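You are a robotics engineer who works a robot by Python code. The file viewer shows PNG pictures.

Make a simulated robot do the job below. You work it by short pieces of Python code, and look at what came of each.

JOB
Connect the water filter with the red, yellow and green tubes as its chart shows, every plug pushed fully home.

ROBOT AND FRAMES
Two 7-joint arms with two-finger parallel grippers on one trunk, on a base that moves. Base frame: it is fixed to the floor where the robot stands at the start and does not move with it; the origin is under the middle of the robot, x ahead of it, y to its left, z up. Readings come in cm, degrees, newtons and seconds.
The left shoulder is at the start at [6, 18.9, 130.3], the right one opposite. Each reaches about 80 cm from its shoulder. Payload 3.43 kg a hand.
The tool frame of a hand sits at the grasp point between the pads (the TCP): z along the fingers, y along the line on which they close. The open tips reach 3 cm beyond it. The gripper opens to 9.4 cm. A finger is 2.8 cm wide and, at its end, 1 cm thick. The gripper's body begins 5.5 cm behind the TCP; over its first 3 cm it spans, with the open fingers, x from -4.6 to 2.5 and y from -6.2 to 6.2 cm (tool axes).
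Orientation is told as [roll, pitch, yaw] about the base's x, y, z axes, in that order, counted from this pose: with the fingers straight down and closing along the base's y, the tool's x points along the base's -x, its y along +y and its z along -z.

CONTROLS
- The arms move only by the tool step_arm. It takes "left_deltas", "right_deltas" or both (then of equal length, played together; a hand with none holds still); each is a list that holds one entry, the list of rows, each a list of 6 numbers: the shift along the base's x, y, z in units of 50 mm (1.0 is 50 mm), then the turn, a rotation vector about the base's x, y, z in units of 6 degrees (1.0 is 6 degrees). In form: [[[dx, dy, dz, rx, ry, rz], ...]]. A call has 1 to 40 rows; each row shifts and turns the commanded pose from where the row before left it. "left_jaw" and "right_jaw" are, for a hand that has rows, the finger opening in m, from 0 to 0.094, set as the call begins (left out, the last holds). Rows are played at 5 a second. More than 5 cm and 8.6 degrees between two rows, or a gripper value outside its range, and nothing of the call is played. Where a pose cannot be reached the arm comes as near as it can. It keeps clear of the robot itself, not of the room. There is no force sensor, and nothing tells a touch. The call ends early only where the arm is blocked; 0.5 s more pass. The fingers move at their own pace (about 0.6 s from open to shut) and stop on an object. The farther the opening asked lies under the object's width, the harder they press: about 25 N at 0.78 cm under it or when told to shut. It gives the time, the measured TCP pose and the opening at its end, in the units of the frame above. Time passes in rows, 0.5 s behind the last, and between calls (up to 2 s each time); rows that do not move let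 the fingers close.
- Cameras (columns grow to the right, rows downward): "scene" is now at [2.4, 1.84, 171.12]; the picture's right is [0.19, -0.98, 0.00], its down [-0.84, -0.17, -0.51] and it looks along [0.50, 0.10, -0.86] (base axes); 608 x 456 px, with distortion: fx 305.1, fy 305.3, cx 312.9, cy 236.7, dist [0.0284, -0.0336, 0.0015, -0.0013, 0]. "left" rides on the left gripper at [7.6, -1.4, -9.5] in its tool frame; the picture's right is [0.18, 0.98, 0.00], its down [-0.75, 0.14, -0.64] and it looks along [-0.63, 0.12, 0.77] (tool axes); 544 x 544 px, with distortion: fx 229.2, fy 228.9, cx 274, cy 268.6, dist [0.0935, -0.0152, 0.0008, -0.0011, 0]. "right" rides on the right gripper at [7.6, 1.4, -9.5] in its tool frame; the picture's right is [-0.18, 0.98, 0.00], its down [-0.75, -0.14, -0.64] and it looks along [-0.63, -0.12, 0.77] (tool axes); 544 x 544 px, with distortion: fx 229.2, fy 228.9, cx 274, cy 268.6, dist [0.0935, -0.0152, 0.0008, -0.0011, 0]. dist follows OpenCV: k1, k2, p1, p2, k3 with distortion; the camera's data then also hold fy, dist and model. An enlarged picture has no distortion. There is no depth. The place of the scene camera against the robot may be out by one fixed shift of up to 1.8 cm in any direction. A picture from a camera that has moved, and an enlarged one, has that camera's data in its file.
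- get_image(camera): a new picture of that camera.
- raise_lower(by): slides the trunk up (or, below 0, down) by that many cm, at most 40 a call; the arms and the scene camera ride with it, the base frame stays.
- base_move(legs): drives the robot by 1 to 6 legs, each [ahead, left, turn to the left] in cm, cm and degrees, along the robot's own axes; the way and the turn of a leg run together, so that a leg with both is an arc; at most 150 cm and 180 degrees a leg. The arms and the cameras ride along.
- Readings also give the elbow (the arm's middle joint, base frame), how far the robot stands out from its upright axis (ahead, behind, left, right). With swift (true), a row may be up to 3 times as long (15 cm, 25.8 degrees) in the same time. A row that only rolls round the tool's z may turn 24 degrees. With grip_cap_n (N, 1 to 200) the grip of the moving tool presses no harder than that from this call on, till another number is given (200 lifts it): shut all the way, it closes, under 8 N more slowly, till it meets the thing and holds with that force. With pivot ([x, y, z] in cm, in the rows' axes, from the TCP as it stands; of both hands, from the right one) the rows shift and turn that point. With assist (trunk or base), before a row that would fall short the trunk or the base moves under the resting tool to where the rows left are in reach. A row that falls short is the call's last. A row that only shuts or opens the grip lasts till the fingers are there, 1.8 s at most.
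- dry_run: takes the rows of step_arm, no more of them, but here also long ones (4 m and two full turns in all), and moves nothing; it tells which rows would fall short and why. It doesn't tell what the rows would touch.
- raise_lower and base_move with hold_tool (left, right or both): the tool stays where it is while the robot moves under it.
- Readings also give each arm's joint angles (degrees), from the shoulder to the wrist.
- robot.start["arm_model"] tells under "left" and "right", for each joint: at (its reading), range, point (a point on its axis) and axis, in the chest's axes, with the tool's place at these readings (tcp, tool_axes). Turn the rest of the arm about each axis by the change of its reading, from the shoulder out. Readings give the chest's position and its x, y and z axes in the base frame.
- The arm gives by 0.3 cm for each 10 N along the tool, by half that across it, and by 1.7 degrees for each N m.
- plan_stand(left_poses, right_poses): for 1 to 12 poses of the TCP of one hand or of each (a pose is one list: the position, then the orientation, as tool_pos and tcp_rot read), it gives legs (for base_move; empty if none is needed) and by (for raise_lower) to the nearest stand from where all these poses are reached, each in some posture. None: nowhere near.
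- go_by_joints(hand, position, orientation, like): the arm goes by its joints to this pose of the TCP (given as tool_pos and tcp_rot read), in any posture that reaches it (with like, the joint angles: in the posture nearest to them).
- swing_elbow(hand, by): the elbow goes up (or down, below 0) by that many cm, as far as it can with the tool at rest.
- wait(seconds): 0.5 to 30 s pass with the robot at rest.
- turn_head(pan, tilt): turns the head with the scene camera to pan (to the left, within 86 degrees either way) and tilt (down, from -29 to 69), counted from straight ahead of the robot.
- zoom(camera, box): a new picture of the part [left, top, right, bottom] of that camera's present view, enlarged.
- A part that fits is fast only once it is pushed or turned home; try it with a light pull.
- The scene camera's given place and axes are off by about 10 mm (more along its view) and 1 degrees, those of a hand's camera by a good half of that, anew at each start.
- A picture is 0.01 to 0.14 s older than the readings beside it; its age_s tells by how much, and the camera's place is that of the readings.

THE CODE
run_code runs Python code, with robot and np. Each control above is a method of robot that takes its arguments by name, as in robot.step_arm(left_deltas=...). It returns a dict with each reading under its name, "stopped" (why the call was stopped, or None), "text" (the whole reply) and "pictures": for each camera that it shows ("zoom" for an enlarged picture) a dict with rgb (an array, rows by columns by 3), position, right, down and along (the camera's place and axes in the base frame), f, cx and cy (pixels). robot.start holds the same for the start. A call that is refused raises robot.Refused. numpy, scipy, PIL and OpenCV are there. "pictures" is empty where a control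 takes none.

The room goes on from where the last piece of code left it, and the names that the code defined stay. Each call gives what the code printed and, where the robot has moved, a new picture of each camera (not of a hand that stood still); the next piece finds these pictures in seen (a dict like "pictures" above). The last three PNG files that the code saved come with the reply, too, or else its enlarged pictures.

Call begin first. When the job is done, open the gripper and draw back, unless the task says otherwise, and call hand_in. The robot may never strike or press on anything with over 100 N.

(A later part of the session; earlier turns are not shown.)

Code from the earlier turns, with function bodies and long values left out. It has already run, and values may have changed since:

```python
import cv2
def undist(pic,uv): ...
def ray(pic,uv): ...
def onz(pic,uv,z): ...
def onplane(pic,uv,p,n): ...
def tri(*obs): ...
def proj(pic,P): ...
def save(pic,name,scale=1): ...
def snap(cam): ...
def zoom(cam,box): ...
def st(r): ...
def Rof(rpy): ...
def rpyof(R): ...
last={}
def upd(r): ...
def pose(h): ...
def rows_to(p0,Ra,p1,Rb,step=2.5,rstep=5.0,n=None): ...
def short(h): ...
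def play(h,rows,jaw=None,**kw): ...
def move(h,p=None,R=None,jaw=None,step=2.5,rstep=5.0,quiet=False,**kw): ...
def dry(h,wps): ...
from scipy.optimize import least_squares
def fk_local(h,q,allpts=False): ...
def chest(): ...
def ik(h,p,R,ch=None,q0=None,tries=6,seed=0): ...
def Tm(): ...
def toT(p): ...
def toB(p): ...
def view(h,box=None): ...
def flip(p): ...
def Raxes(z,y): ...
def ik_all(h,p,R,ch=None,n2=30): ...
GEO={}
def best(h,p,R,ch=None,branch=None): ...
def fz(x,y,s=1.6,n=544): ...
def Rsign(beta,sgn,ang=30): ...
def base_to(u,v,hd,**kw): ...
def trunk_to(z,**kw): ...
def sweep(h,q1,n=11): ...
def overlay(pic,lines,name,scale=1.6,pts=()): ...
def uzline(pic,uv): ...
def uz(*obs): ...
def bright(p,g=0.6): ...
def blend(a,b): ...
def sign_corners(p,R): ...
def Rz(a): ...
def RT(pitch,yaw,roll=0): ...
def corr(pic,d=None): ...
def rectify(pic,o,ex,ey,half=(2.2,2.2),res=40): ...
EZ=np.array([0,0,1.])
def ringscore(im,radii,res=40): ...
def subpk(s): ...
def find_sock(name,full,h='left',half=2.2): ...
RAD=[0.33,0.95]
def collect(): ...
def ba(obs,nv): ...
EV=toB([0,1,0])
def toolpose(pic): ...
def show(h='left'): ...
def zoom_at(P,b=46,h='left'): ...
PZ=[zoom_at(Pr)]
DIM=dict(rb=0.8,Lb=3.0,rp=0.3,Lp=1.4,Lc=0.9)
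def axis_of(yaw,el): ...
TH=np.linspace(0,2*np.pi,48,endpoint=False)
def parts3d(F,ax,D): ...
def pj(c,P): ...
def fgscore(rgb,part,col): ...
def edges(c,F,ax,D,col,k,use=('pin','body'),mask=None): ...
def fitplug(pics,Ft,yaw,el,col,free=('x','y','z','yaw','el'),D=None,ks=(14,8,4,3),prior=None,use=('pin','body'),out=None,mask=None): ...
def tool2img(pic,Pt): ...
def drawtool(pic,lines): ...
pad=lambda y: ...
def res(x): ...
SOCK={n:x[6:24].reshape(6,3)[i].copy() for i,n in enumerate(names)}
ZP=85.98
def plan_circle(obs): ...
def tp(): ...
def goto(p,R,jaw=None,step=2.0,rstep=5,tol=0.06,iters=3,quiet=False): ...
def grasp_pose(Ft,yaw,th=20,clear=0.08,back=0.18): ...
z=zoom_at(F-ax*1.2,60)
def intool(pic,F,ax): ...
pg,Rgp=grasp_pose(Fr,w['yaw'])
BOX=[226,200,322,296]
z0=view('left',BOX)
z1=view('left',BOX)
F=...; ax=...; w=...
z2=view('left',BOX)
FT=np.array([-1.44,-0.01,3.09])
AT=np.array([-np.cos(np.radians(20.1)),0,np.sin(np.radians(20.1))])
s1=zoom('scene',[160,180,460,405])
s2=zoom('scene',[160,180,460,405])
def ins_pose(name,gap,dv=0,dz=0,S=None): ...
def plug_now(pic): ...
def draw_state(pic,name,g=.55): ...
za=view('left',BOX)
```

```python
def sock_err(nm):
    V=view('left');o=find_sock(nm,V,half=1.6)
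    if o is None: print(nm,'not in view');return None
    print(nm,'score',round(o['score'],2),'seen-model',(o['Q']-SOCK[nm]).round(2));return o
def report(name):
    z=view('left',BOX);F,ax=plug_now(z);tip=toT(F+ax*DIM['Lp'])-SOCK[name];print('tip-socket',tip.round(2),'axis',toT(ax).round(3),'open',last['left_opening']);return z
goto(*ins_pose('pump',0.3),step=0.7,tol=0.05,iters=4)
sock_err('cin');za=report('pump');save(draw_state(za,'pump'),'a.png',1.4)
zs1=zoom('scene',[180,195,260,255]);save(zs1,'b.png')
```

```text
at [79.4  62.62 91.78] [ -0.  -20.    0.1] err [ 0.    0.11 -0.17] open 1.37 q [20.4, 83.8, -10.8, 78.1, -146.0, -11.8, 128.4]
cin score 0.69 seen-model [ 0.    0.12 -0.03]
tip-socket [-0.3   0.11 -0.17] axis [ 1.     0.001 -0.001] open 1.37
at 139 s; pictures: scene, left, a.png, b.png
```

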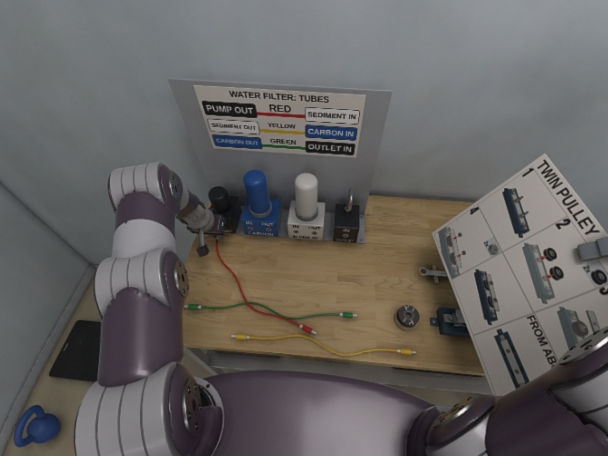

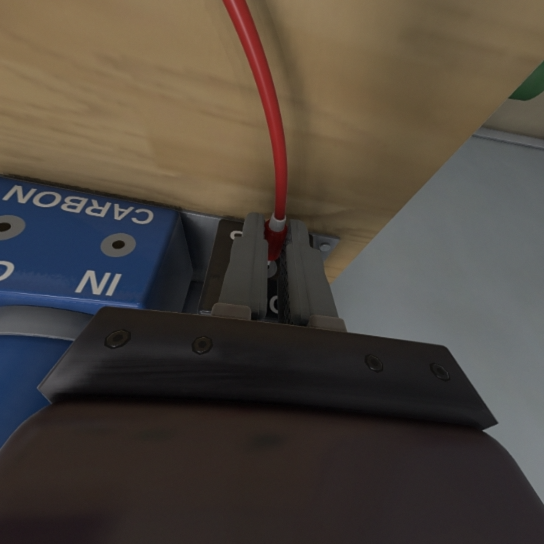

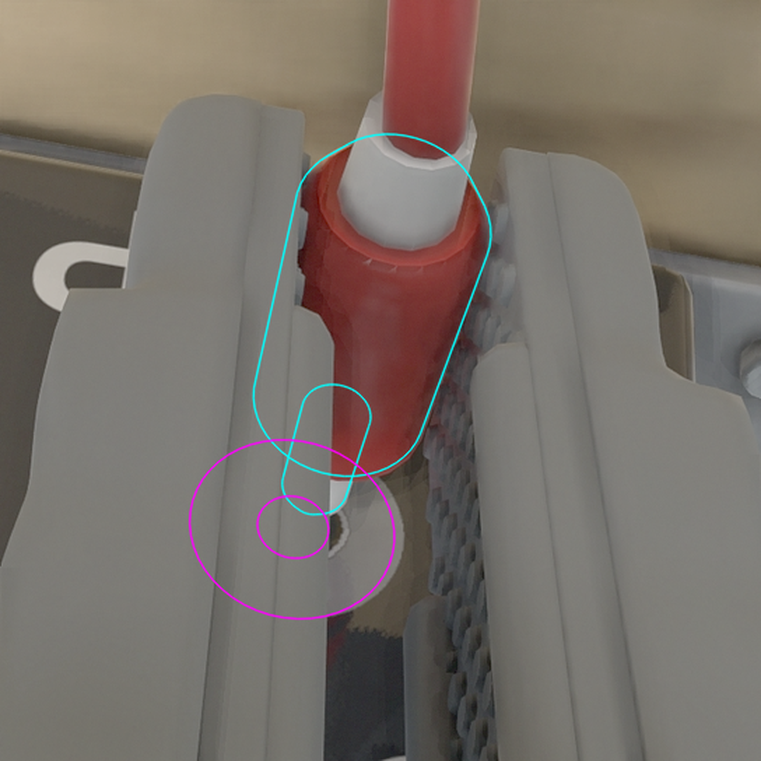

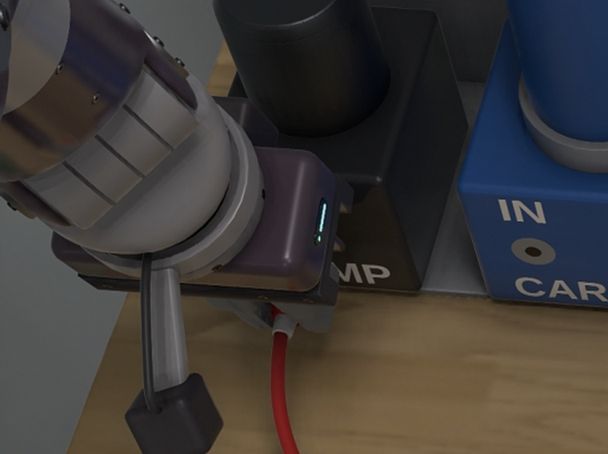

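```python
def vis_err(name,refs,quiet=False):
    """tip minus socket, corrected by the sighted reference sockets"""
    V=view('left');es=[]
    for nm in refs:
        o=find_sock(nm,V,half=1.6)
        if o and o['score']>0.45: es.append(o['Q']-SOCK[nm])
    F,ax=plug_now(V);tip=toT(F+ax*DIM['Lp'])-SOCK[name]
    e=np.mean(es,0) if es else np.zeros(3)
    if not quiet: print('tip-socket',(tip-e).round(2),'raw',tip.round(2),'refs',np.round(es,2).tolist(),'axis',toT(ax).round(3),'open',last['left_opening'])
    return tip-e
def nudge(dT,n=1,hold=1,**kw):
    d=toB(dT)/5/n;return play('left',[list(d)+[0,0,0]]*n+[[0]*6]*hold,**kw)
def align(name,refs,tol=0.05,iters=5,gain=0.8):
    for i in range(iters):
        e=vis_err(name,refs)
        if np.hypot(e[1],e[2])<tol: break
        nudge([0,-gain*e[1],-gain*e[2]])
    else: e=vis_err(name,refs)
    return e
e=align('pump',['cin'])
za=report('pump');save(draw_state(za,'pump'),'a.png',1.4);short('left')
```

```text
tip-socket [-0.3  -0.01 -0.14] raw [-0.3   0.11 -0.17] refs [[0.0, 0.12, -0.03]] axis [ 1.     0.001 -0.001] open 1.37
tip-socket [-0.05 -0.08 -0.15] raw [-0.05  0.08  0.05] refs [[-0.0, 0.16, 0.2]] axis [1.    0.002 0.   ] open 1.37
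tip-socket [-0.32  0.08  0.09] raw [-0.32  0.08  0.11] refs [[-0.0, 0.0, 0.02]] axis [ 1.    -0.    -0.001] open 1.37
tip-socket [-0.11 -0.07 -0.02] raw [-0.11  0.01  0.21] refs [[-0.0, 0.08, 0.23]] axis [ 1.     0.    -0.001] open 1.37
tip-socket [-0.06 -0.03 -0.01] raw [-0.06  0.06  0.23] refs [[0.0, 0.09, 0.23]] axis [ 1.    -0.    -0.001] open 1.37
tip-socket [-0.06  0.07  0.22] axis [ 1.     0.    -0.001] open 1.37
left [84.8, 55.27, 91.98] [0.1, -19.9, -5.2] open 1.37 q [20.4, 83.6, -10.9, 78.1, -146.7, -12.0, 129.0] stopped None t 140.9
at 141 s; pictures: scene, a.png
```

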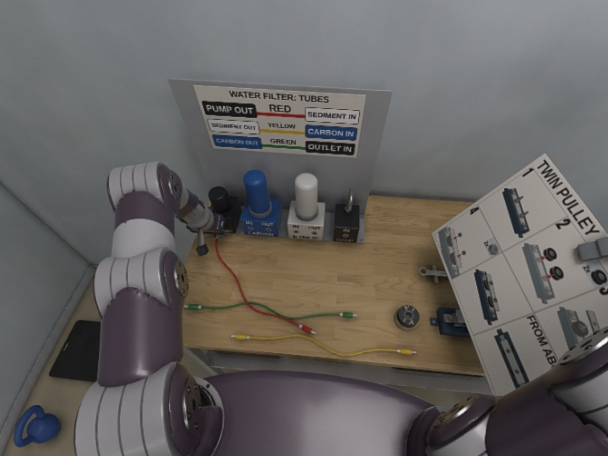

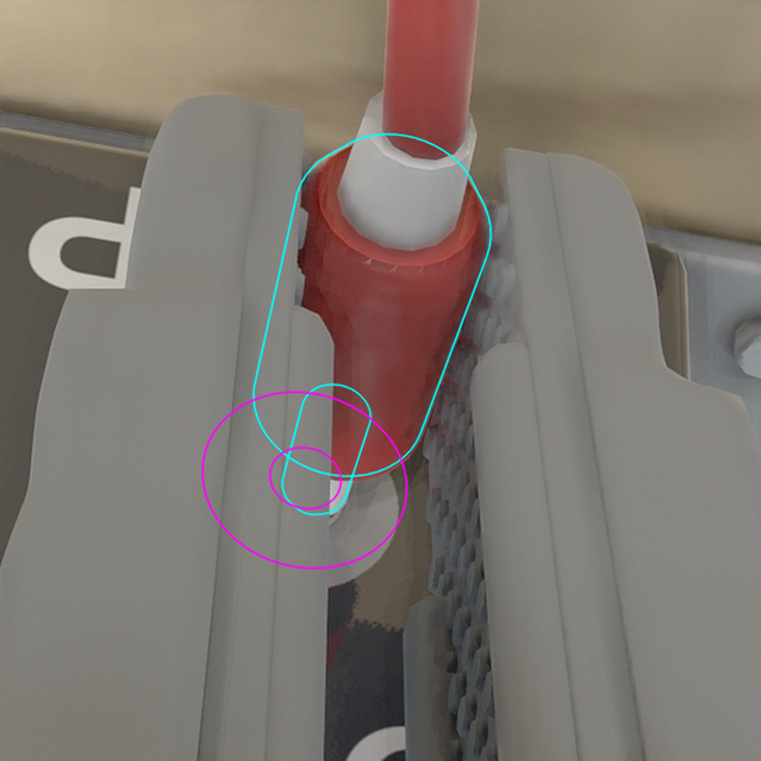

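```python
def pnp_err(name,refs,quiet=False):
    V=view('left');ob=[]
    for nm in refs:
        o=find_sock(nm,V,half=1.4)
        if o and o['score']>0.45: ob.append(o)
    F,ax=plug_now(V);tip=toT(F+ax*DIM['Lp'])-SOCK[name]
    def f(t):
        r=list(t/0.1)
        for o in ob:
            c=corr(o['pic']);P=toB(SOCK[o['name']])-toB(t);r+=list((pj(c,P[None])[0]-o['uv'])/c['f']*15/0.015)
        return r
    t=least_squares(f,np.zeros(3)).x
    if not quiet: print('tip-socket',(tip+t).round(2),'raw',tip.round(2),[o['name'] for o in ob],'axis',toT(ax).round(3),'open',last['left_opening'])
    return tip+t
e=pnp_err('pump',['cin','cout']);zz=[report('pump')]
for i in range(2):
    nudge([0.4,0,0],n=2);e=pnp_err('pump',['cin','cout']);zz.append(report('pump'))
save(np.hstack([draw_state(z,'pump') for z in zz]),'a.png')
```

```text
tip-socket [-0.17  0.04  0.07] raw [-0.06  0.07  0.22] ['cin'] axis [ 1.     0.    -0.001] open 1.37
tip-socket [-0.06  0.07  0.22] axis [ 1.     0.    -0.001] open 1.37
tip-socket [ 0.08  0.04 -0.04] raw [ 0.11  0.06 -0.02] ['cin'] axis [ 1.     0.001 -0.   ] open 1.37
tip-socket [ 0.11  0.06 -0.02] axis [ 1.     0.001 -0.   ] open 1.37
tip-socket [ 0.38 -0.06  0.04] raw [0.41 0.03 0.  ] ['cin'] axis [ 1.    -0.    -0.004] open 1.37
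tip-socket [0.41 0.03 0.  ] axis [ 1.    -0.    -0.004] open 1.37
at 143 s; pictures: scene, left, a.png
```

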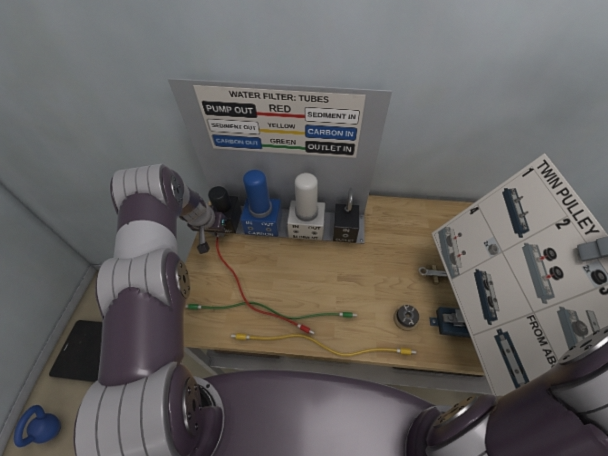

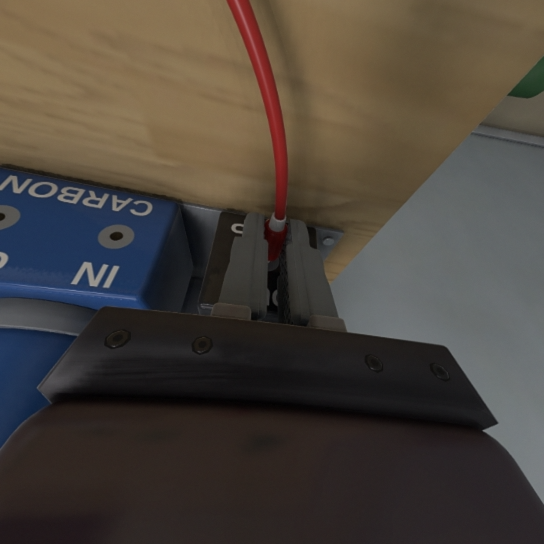

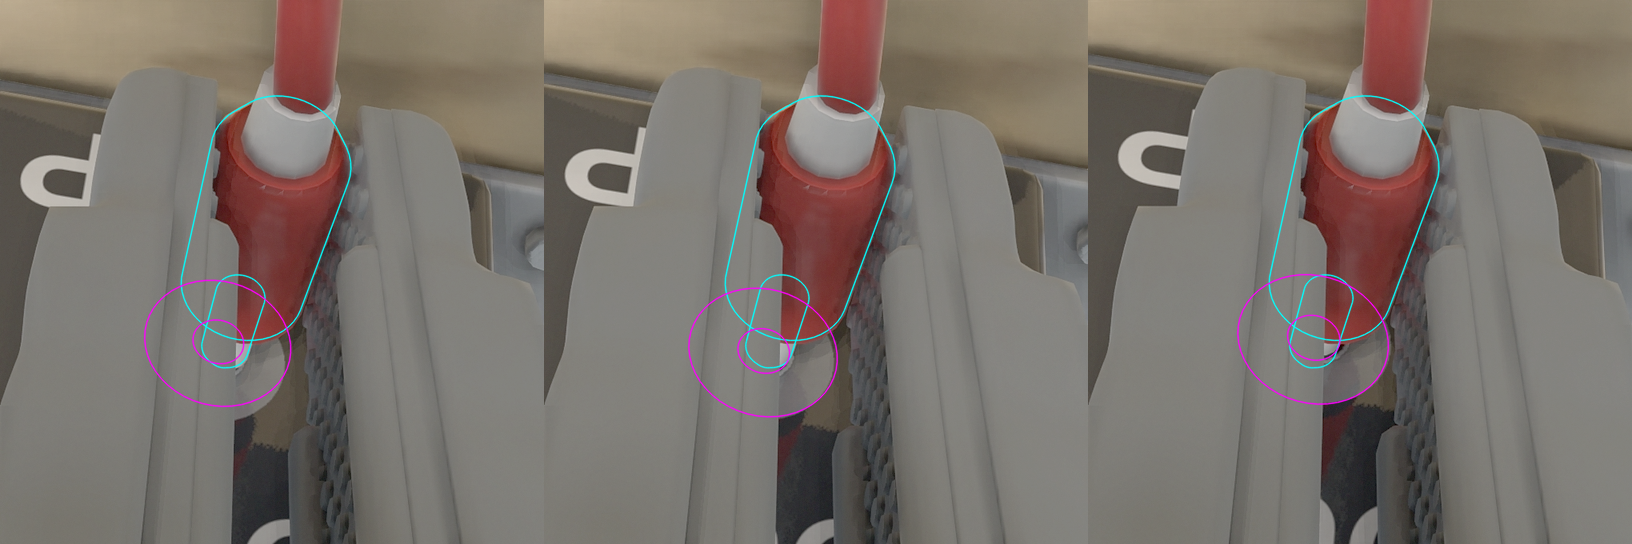

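```python
zz=[]
for i in range(3):
    nudge([0.4,0,0],n=2);e=pnp_err('pump',['cin','cout']);zz.append(report('pump'))
save(np.hstack([draw_state(z,'pump') for z in zz]),'a.png');short('left')
```

```text
tip-socket [ 0.68 -0.04  0.06] raw [ 0.68 -0.01  0.04] ['cin'] axis [ 1.    -0.001 -0.004] open 1.37
tip-socket [ 0.68 -0.01  0.04] axis [ 1.    -0.001 -0.004] open 1.37
tip-socket [ 0.92 -0.1  -0.01] raw [ 1.02 -0.01  0.06] ['cin'] axis [ 1.     0.    -0.009] open 1.37
tip-socket [ 1.02 -0.01  0.06] axis [ 1.     0.    -0.009] open 1.37
tip-socket [ 1.29 -0.08  0.03] raw [ 1.28 -0.11  0.04] ['cin'] axis [ 1.    -0.001 -0.006] open 1.37
tip-socket [ 1.28 -0.11  0.04] axis [ 1.    -0.001 -0.006] open 1.37
left [86.31, 55.02, 91.97] [-0.1, -19.6, -5.0] open 1.37 q [19.7, 86.7, -12.2, 72.2, -156.5, -15.9, 139.7] stopped None t 144.7
at 145 s; pictures: scene, left, a.png
```

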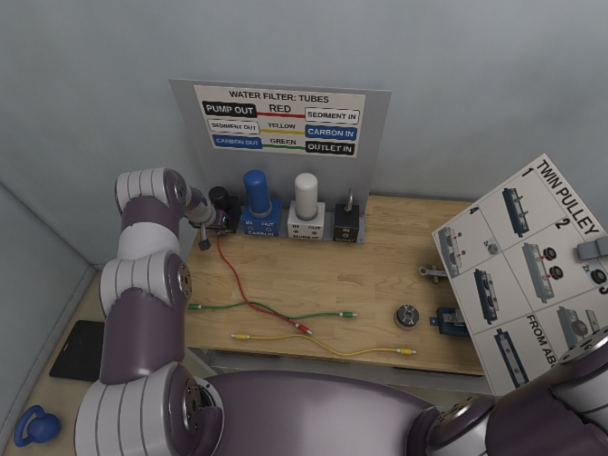

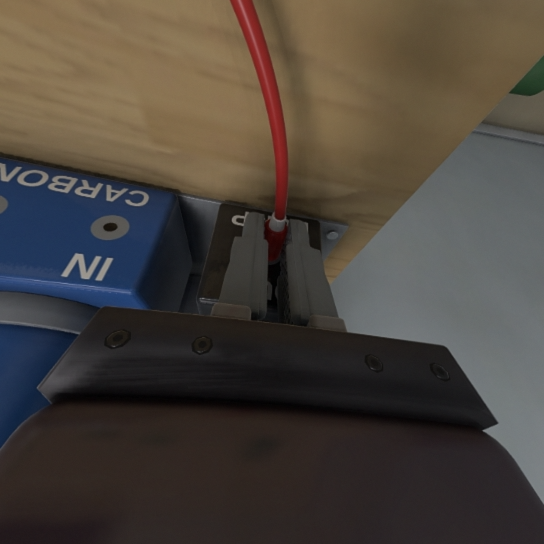

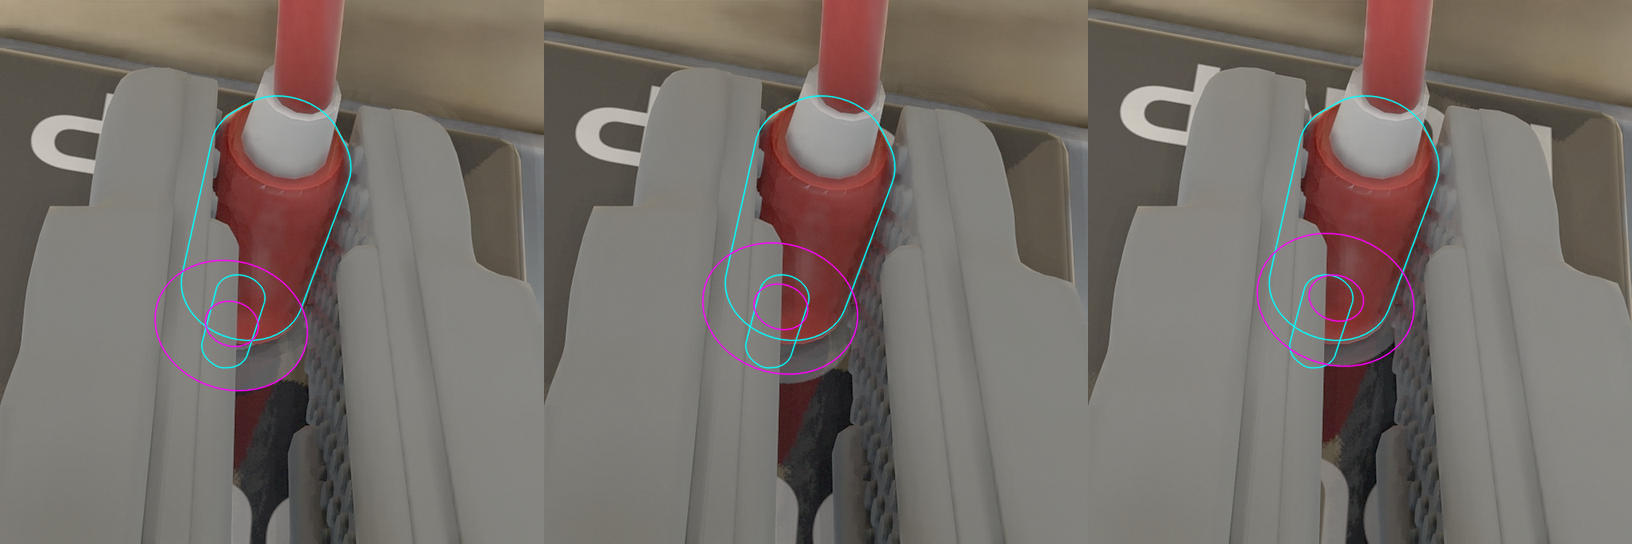

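```python
zz=[zz[-1]]
for i in range(2):
    nudge([0.2,0,0],n=2);e=pnp_err('pump',['cin','cout']);zz.append(report('pump'))
save(np.hstack([draw_state(z,'pump') for z in zz]),'a.png');short('left')
```

```text
tip-socket [ 1.25 -0.02  0.08] raw [1.35 0.02 0.18] ['cin'] axis [ 1.     0.001 -0.009] open 1.37
tip-socket [1.35 0.02 0.18] axis [ 1.     0.001 -0.009] open 1.37
tip-socket [ 1.39 -0.11 -0.03] raw [ 1.47 -0.01 -0.02] ['cin'] axis [ 1.    -0.    -0.011] open 1.37
tip-socket [ 1.47 -0.01 -0.02] axis [ 1.    -0.    -0.011] open 1.37
left [86.32, 54.96, 92.1] [-0.1, -19.4, -5.1] open 1.37 q [19.6, 87.2, -12.4, 71.0, -158.3, -17.0, 141.7] stopped None t 146.0
at 146 s; pictures: scene, a.png
```

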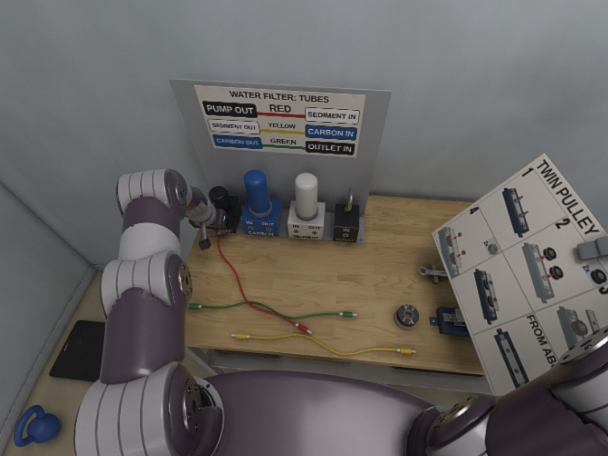

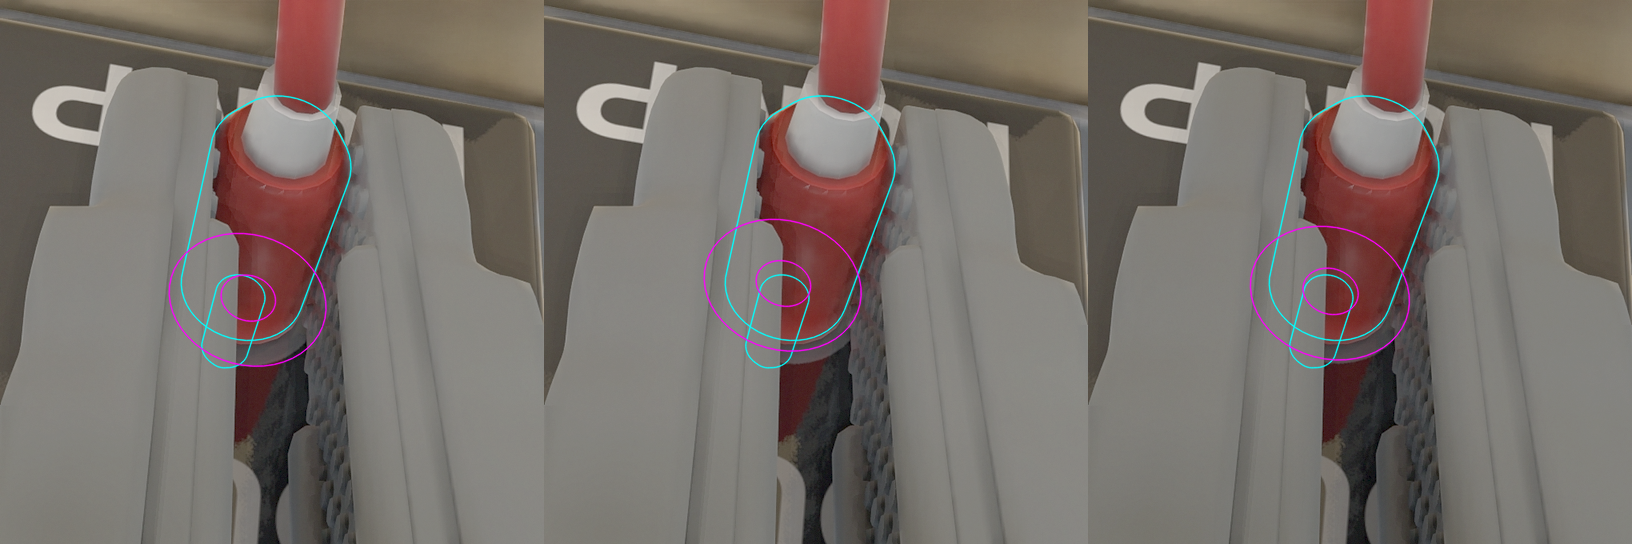

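```python
nudge([-0.85,0,0],n=3);e=pnp_err('pump',['cin']);zz=[report('pump')]
nudge([-0.35,0,0],n=2);e=pnp_err('pump',['cin']);zz.append(report('pump'))
save(np.hstack([bright(z,.55) for z in zz]),'a.png');short('left')
```

```text
tip-socket [ 1.38 -0.1  -0.01] raw [ 1.44 -0.04  0.02] ['cin'] axis [ 1.    -0.003 -0.001] open 1.37
tip-socket [ 1.44 -0.04  0.02] axis [ 1.    -0.003 -0.001] open 1.37
tip-socket [ 1.31 -0.06  0.03] raw [ 1.32 -0.01 -0.  ] ['cin'] axis [ 1.    -0.002  0.005] open 1.37
tip-socket [ 1.32 -0.01 -0.  ] axis [ 1.    -0.002  0.005] open 1.37
left [86.28, 54.97, 92.05] [-0.1, -20.4, -5.2] open 1.37 q [19.9, 85.5, -11.6, 73.9, -152.0, -14.3, 134.8] stopped None t 147.6
at 148 s; pictures: scene, right, a.png
```

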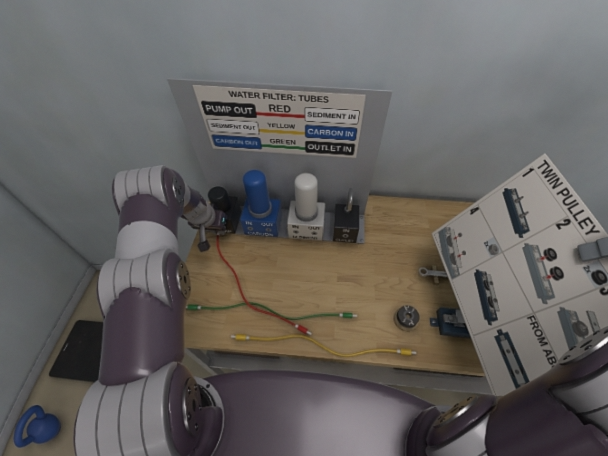

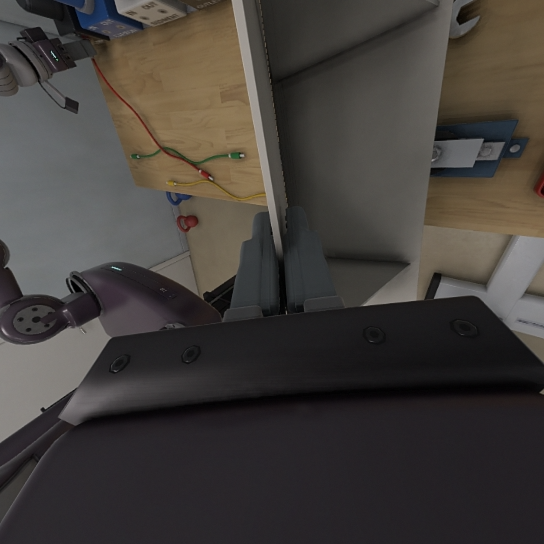

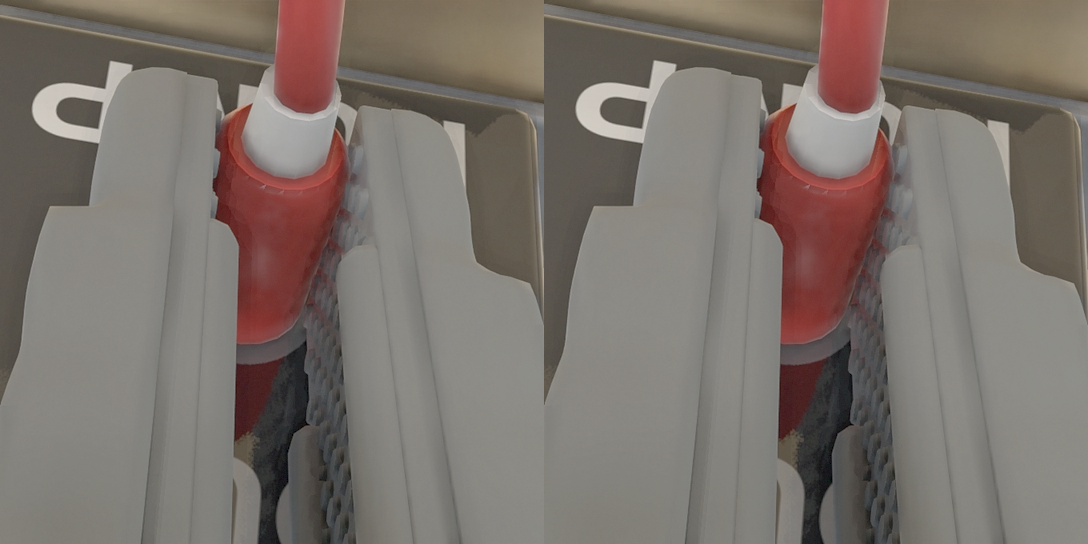

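```python
nudge([0.75,0,0],n=3);nudge([-0.42,0,0],n=2)
play('left',[[0]*6]*3,jaw=0.03)
p,R=tp();goto(p+toB([-1.5,0,4]),R,step=1,iters=1)
za=zoom_at(toB(SOCK['pump']),46)
F,ax,w=fitplug([za],SOCK['pump'],0,0,'red',free=('x','y','yaw'),use=('body',),out='a.png')
wps=[(toB([68,52,100]),RT(-15,-40)),(toB([56,36,97]),RT(-15,-105))]
d=dry('left',wps)
if 'fall short' not in d['text']:
    for p,R in wps: move('left',p,R)
```

```text
at [79.57 62.65 95.99] [  0.  -20.2  -0. ] err [ 0.09 -0.01  0.14] open 2.95 q [20.5, 77.0, -10.3, 82.6, -149.9, -13.3, 132.2]
fit {'x': 83.78, 'y': 62.5, 'z': 89.54, 'yaw': -2.0, 'el': 0.0} med res 0.99 n 37
every row is in reach
left [72.37, 45.65, 99.79] [0.0, -15.0, -45.0] open 2.95 q [14.3, 51.9, 7.6, 106.2, -112.4, -13.1, 60.8] stopped None t 154.4
left [58.99, 30.89, 97.21] [0.0, -14.9, -110.2] open 2.95 q [-8.8, 41.1, 30.1, 106.8, -102.5, -15.2, 7.5] stopped None t 158.4
at 158 s; pictures: scene, left, a.png
```

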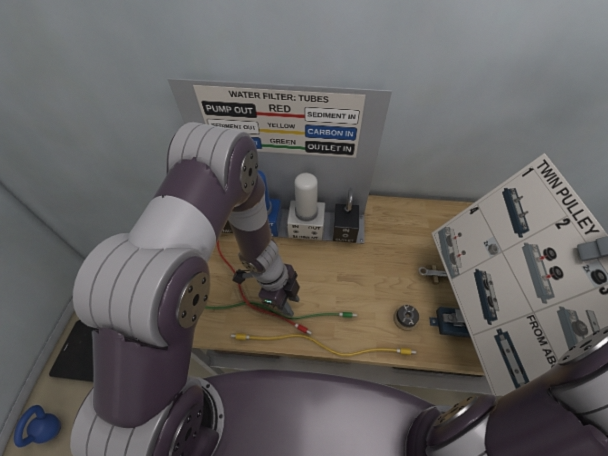

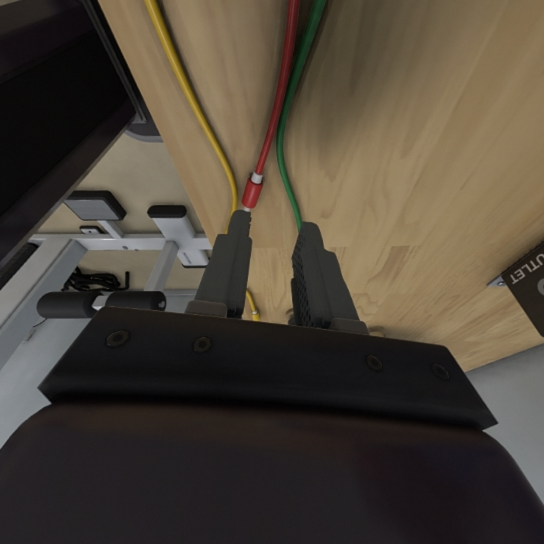

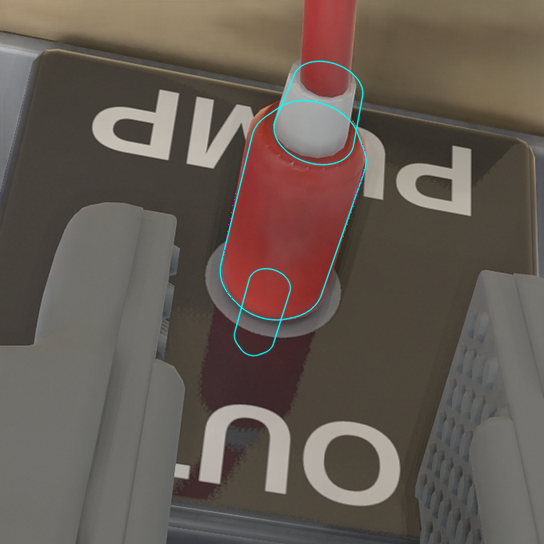

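```python
def guess(pic,uv_front,uv_back):
    c=corr(pic);a=toT(onz(c,uv_front,ZP));b=toT(onz(c,uv_back,ZP));d=a-b;yaw=np.degrees(np.arctan2(d[1],d[0]))
    return (a+b)/2+d/np.linalg.norm(d)*1.4,yaw
V=view('left');Fg,yg=guess(V,(249,205),(256,181));print(Fg,yg)
pg,Rgp=grasp_pose(Fg,yg)
goto(pg+[0,0,7]+axis_of(yg,0)*2.5,RT(-8,yg),jaw=0.06,iters=1)
z=zoom_at(toB(Fg)-axis_of(yg,0)*1.2,60)
F,ax,w=fitplug([z],Fg,yg,0,'red',free=('x','y','yaw'),ks=(30,20,12,6,4),out='a.png')
def topview(pic,cen,yaw,half=(5,6),res=45,z=85.55):
    c=corr(pic);f=axis_of(yaw,0);s=np.cross(f,EZ);o=toB([cen[0],cen[1],z]);im,xs,ys=rectify(c,o,s,-f,half,res);im=(255*(im/255.)**.7).astype(np.uint8).copy()
    for k in range(-8,9):
        X=int((k+half[0])*res);Y=int((k+half[1])*res)
        cv2.line(im,(X,0),(X,12),(255,255,255),1);cv2.line(im,(0,Y),(12,Y),(255,255,255),1)
    return im
V=view('left');save(topview(V,toT(F-ax*1.4),w['yaw']),'b.png')
```

```text
[52.76426044 31.17117963 85.98      ] -112.35806051019549
at [52.45 31.26 95.23] [   0.1   -8.  -112.3] err [-0.27  0.19 -0.16] open 5.95 q [-24.5, 36.5, 42.1, 100.8, -89.5, -8.0, 2.8]
fit {'x': 52.63, 'y': 31.44, 'z': 85.98, 'yaw': -113.24, 'el': 0.0} med res 0.37 n 101
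at 160 s; pictures: scene, left, a.png, b.png
```

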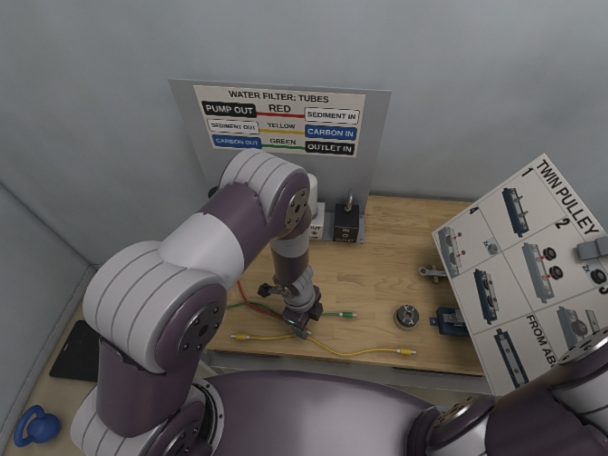

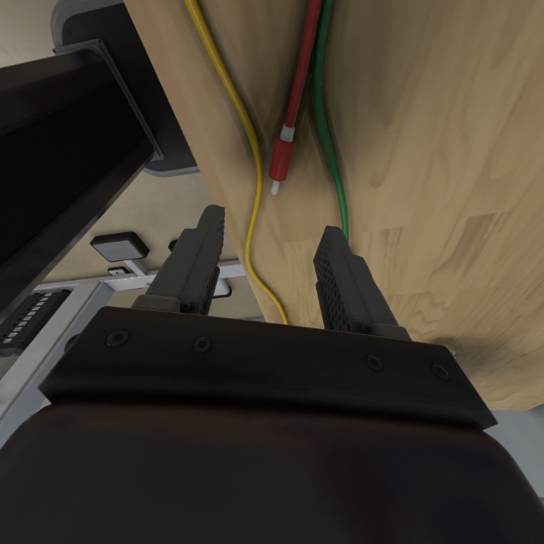

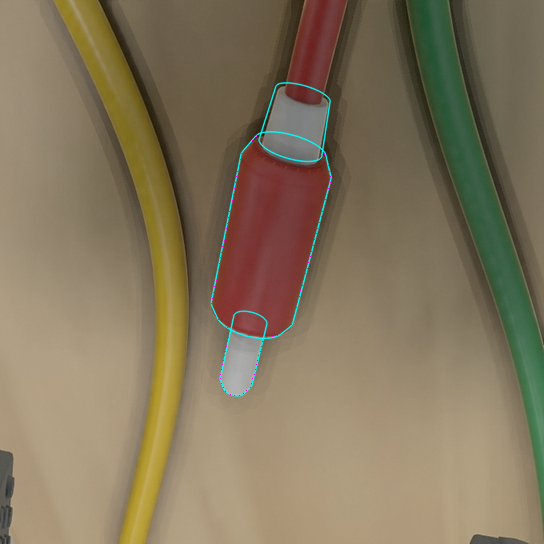

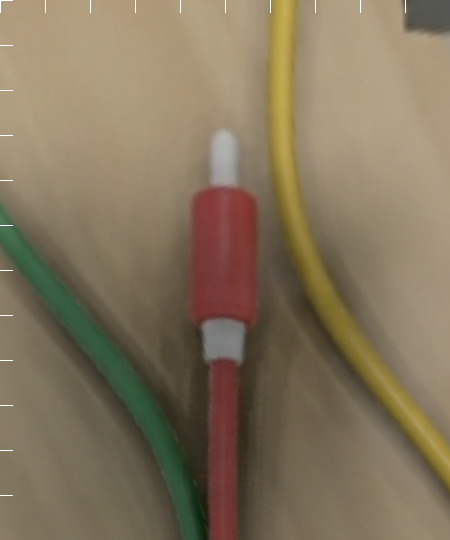

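```python
Fr=toT(F);yr=w['yaw'];pg,Rgp=grasp_pose(Fr,yr,clear=0.12)
left_=np.cross(EZ,axis_of(yr,0))
goto(pg+[0,0,3]+left_*0.15,Rgp,jaw=0.022,step=1,iters=1)
goto(pg+[0,0,1.6]+left_*0.15,Rgp,step=0.7,iters=2,tol=0.12)
z=view('left',[220,176,330,286]);F,ax,w=fitplug([z],Fr,yr,0,'red',free=('x','y','z','yaw'),out='a.png');Ft0,at0=intool(z,F,ax)
```

```text
at [53.95 33.57 91.38] [  -0.2  -20.3 -113.5] err [ 0.24 -0.01 -0.06] open 2.16 q [-11.4, 47.3, 41.0, 93.0, -97.8, -20.1, -3.5]
at [53.66 33.56 89.93] [   0.   -20.  -113.2] err [-0.04 -0.02 -0.11] open 2.16 q [-11.6, 48.8, 43.8, 89.4, -94.4, -19.7, -6.5]
fit {'x': 52.68, 'y': 31.33, 'z': 85.87, 'yaw': -113.42, 'el': 0.0} med res 0.44 n 85
in tool F [-0.9  -0.03  4.65] lean 20.0 side -0.2
at 163 s; pictures: scene, left, a.png
```

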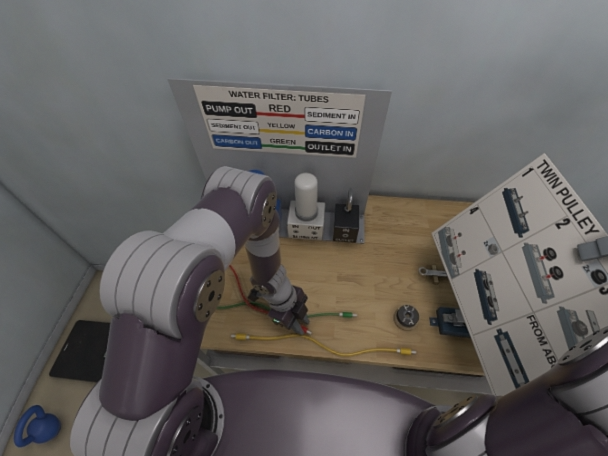

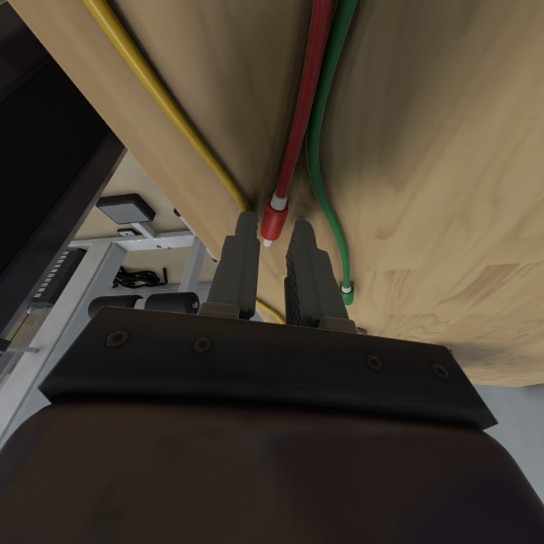

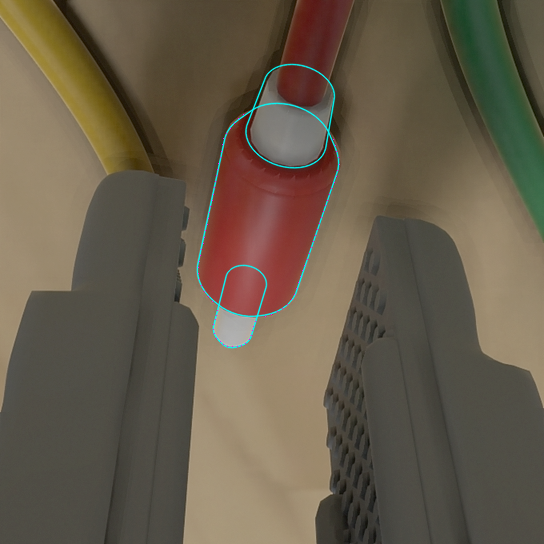

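```python
FDES=np.array([-1.44,0,3.09])
def tool_step(dt,n=2,hold=1):
    p,R=tp();d=R@np.array(dt)/5/n;return play('left',[list(d)+[0,0,0]]*n+[[0]*6]*hold)
tool_step(Ft0-FDES+[0,0.15,0],n=3)
z0=view('left',BOX);F,ax,w=fitplug([z0],toT(F),w['yaw'],0,'red',free=('x','y','z','yaw'),out='a.png');Ft0,at0=intool(z0,F,ax);short('left')
```

```text
fit {'x': 52.68, 'y': 31.18, 'z': 85.9, 'yaw': -113.4, 'el': 0.0} med res 0.45 n 72
in tool F [-1.25 -0.22  3.23] lean 20.1 side -0.2
left [56.6, 28.28, 88.5] [-0.3, -20.1, -118.1] open 2.16 q [-11.8, 52.5, 42.9, 86.8, -94.7, -19.9, -6.0] stopped None t 163.8
at 164 s; pictures: scene, left, a.png
```

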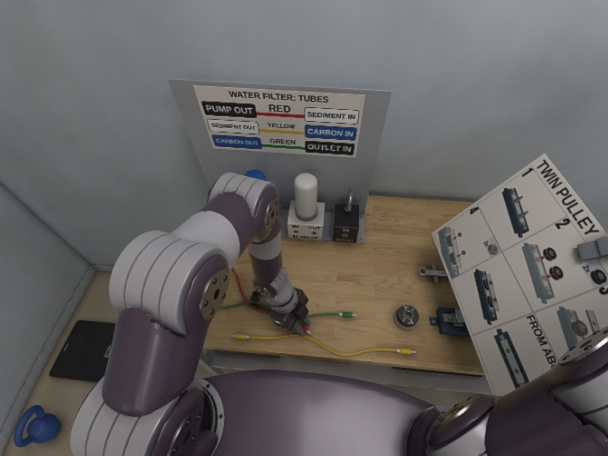

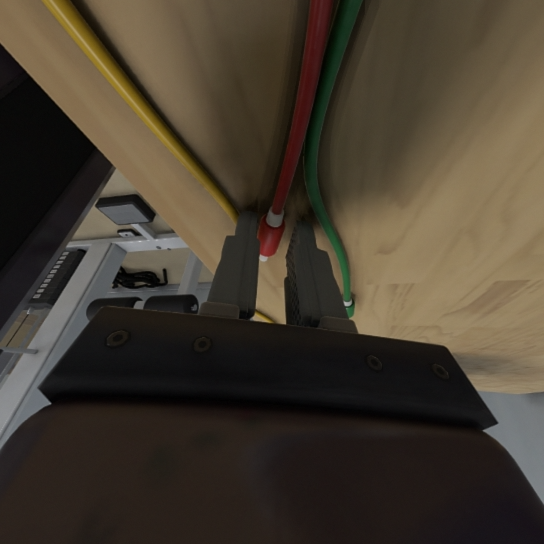

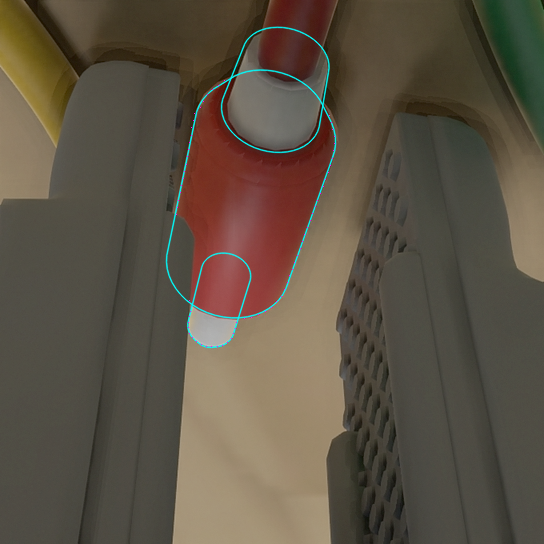

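```python
tool_step(Ft0-FDES+[0,0.08,0],n=1)
z0=view('left',BOX);F,ax,w=fitplug([z0],toT(F),w['yaw'],0,'red',free=('x','y','z','yaw'));Ft0,at0=intool(z0,F,ax)
play('left',[[0]*6]*4,jaw=0.0);short('left')
z1=view('left',BOX)
nudge([0,0,4],n=4)
z2=view('left',BOX)
FT=np.array([Ft0[0],-0.01,Ft0[2]]);AT=np.array([at0[0],0,at0[2]]);AT/=np.linalg.norm(AT)
save(np.hstack([bright(z0),draw_state(z1,'sin'),draw_state(z2,'sin')]),'a.png')
```

```text
fit {'x': 52.71, 'y': 31.33, 'z': 85.79, 'yaw': -113.32, 'el': 0.0} med res 0.44 n 71
in tool F [-1.28 -0.2   3.23] lean 20.3 side -0.3
left [56.51, 28.51, 88.34] [0.1, -20.4, -118.2] open 1.35 q [-11.2, 52.3, 43.6, 86.4, -94.3, -20.2, -7.1] stopped None t 165.5
at 167 s; pictures: scene, left, a.png
```

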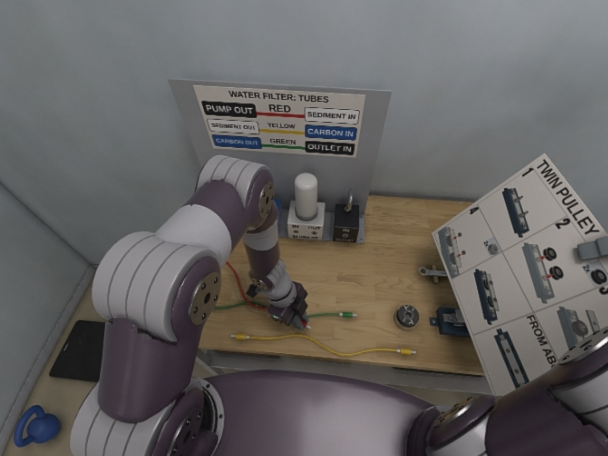

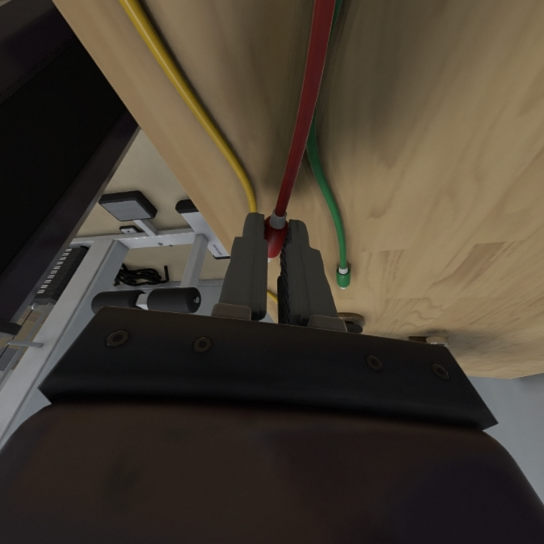

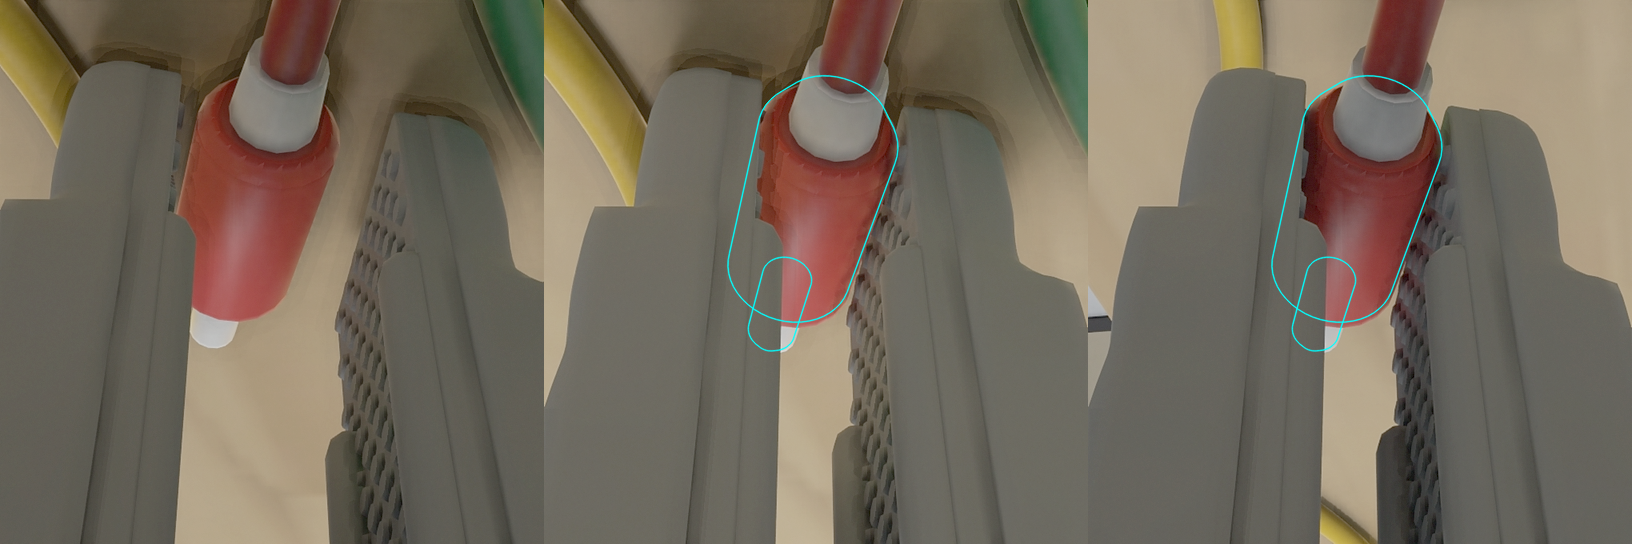

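```python
def sh_T():
    c,C=chest();return toT(c+C@GEO['left']['sh'])
def az_of(pT): s=sh_T();return float(np.degrees(np.arctan2(pT[1]-s[1],pT[0]-s[0])))
pA=[59,36,94];pB=[75,37.9,92.5]
wps=[(toB([57,34,94]),RT(-20,-70)),(toB(pA),RT(-20,az_of(pA))),(toB(pB),RT(-20,az_of(pB))),ins_pose('sin',3),ins_pose('sin',-2)]
d=dry('left',wps)
if 'fall short' not in d['text']:
    for p,R in wps[:3]: move('left',p,R,step=1.2,rstep=4)
```

```text
every row is in reach
left [59.67, 28.83, 94.05] [-0.1, -19.9, -75.4] open 1.35 q [-11.0, 33.2, 55.3, 91.2, -59.2, -19.8, 0.9] stopped None t 169.3
left [61.96, 30.77, 94.16] [0.3, -19.8, -23.0] open 1.36 q [-17.4, 25.9, 67.3, 85.3, 1.4, -18.3, -0.8] stopped None t 172.5
left [77.96, 30.89, 92.29] [0.2, -19.9, -14.9] open 1.36 q [-9.5, 48.5, 52.0, 53.7, -4.0, 5.7, 4.8] stopped None t 175.9
at 176 s; pictures: scene, left
```

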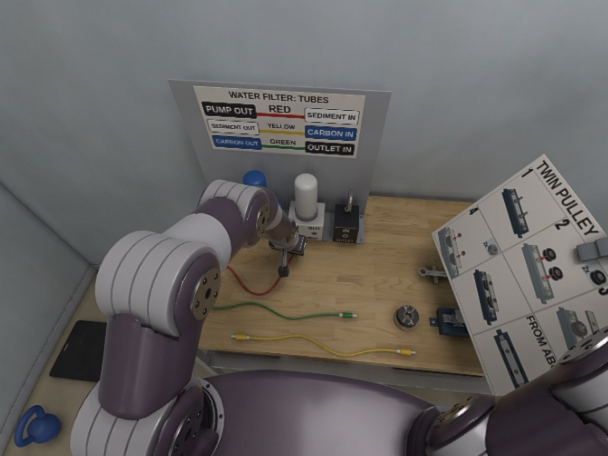

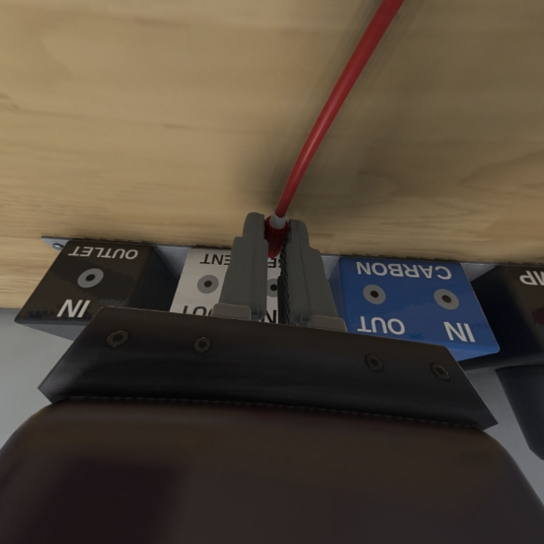

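```python
def align(name,refs,tol=0.06,iters=5,gain=0.8,u=None):
    for i in range(iters):
        e=pnp_err(name,refs)
        if np.hypot(e[1],e[2])<tol: break
        nudge([0 if u is None else gain*(u-e[0]),-gain*e[1],-gain*e[2]])
    else: e=pnp_err(name,refs)
    return e
goto(*ins_pose('sin',2.0),step=1,rstep=3,iters=2,tol=0.15)
goto(*ins_pose('sin',0.4),step=0.6,iters=1)
refs=['sout','cout','cin','out']
e=align('sin',refs)
za=report('sin');save(draw_state(za,'sin'),'a.png',1.3);short('left')
```

```text
at [77.86 37.74 92.08] [ -0.3 -19.8   0.5] err [ 0.09 -0.14 -0.01] open 1.36 q [-10.1, 53.2, 51.9, 42.1, -14.8, 13.6, 25.4]
at [79.41 37.89 92.17] [  0.1 -20.1  -0.1] err [0.04 0.01 0.07] open 1.36 q [-9.9, 56.7, 48.3, 39.9, -13.8, 15.6, 23.6]
tip-socket [-0.45 -0.03  0.03] raw [-0.36  0.01  0.06] ['sout', 'cout', 'cin'] axis [ 1.    -0.001 -0.002] open 1.36
tip-socket [-0.36  0.01  0.06] axis [ 1.    -0.001 -0.002] open 1.36
left [82.36, 30.66, 92.05] [0.0, -20.1, -5.3] open 1.36 q [-9.9, 56.7, 48.3, 39.9, -13.8, 15.6, 23.6] stopped None t 178.5
at 179 s; pictures: scene, left, a.png
```

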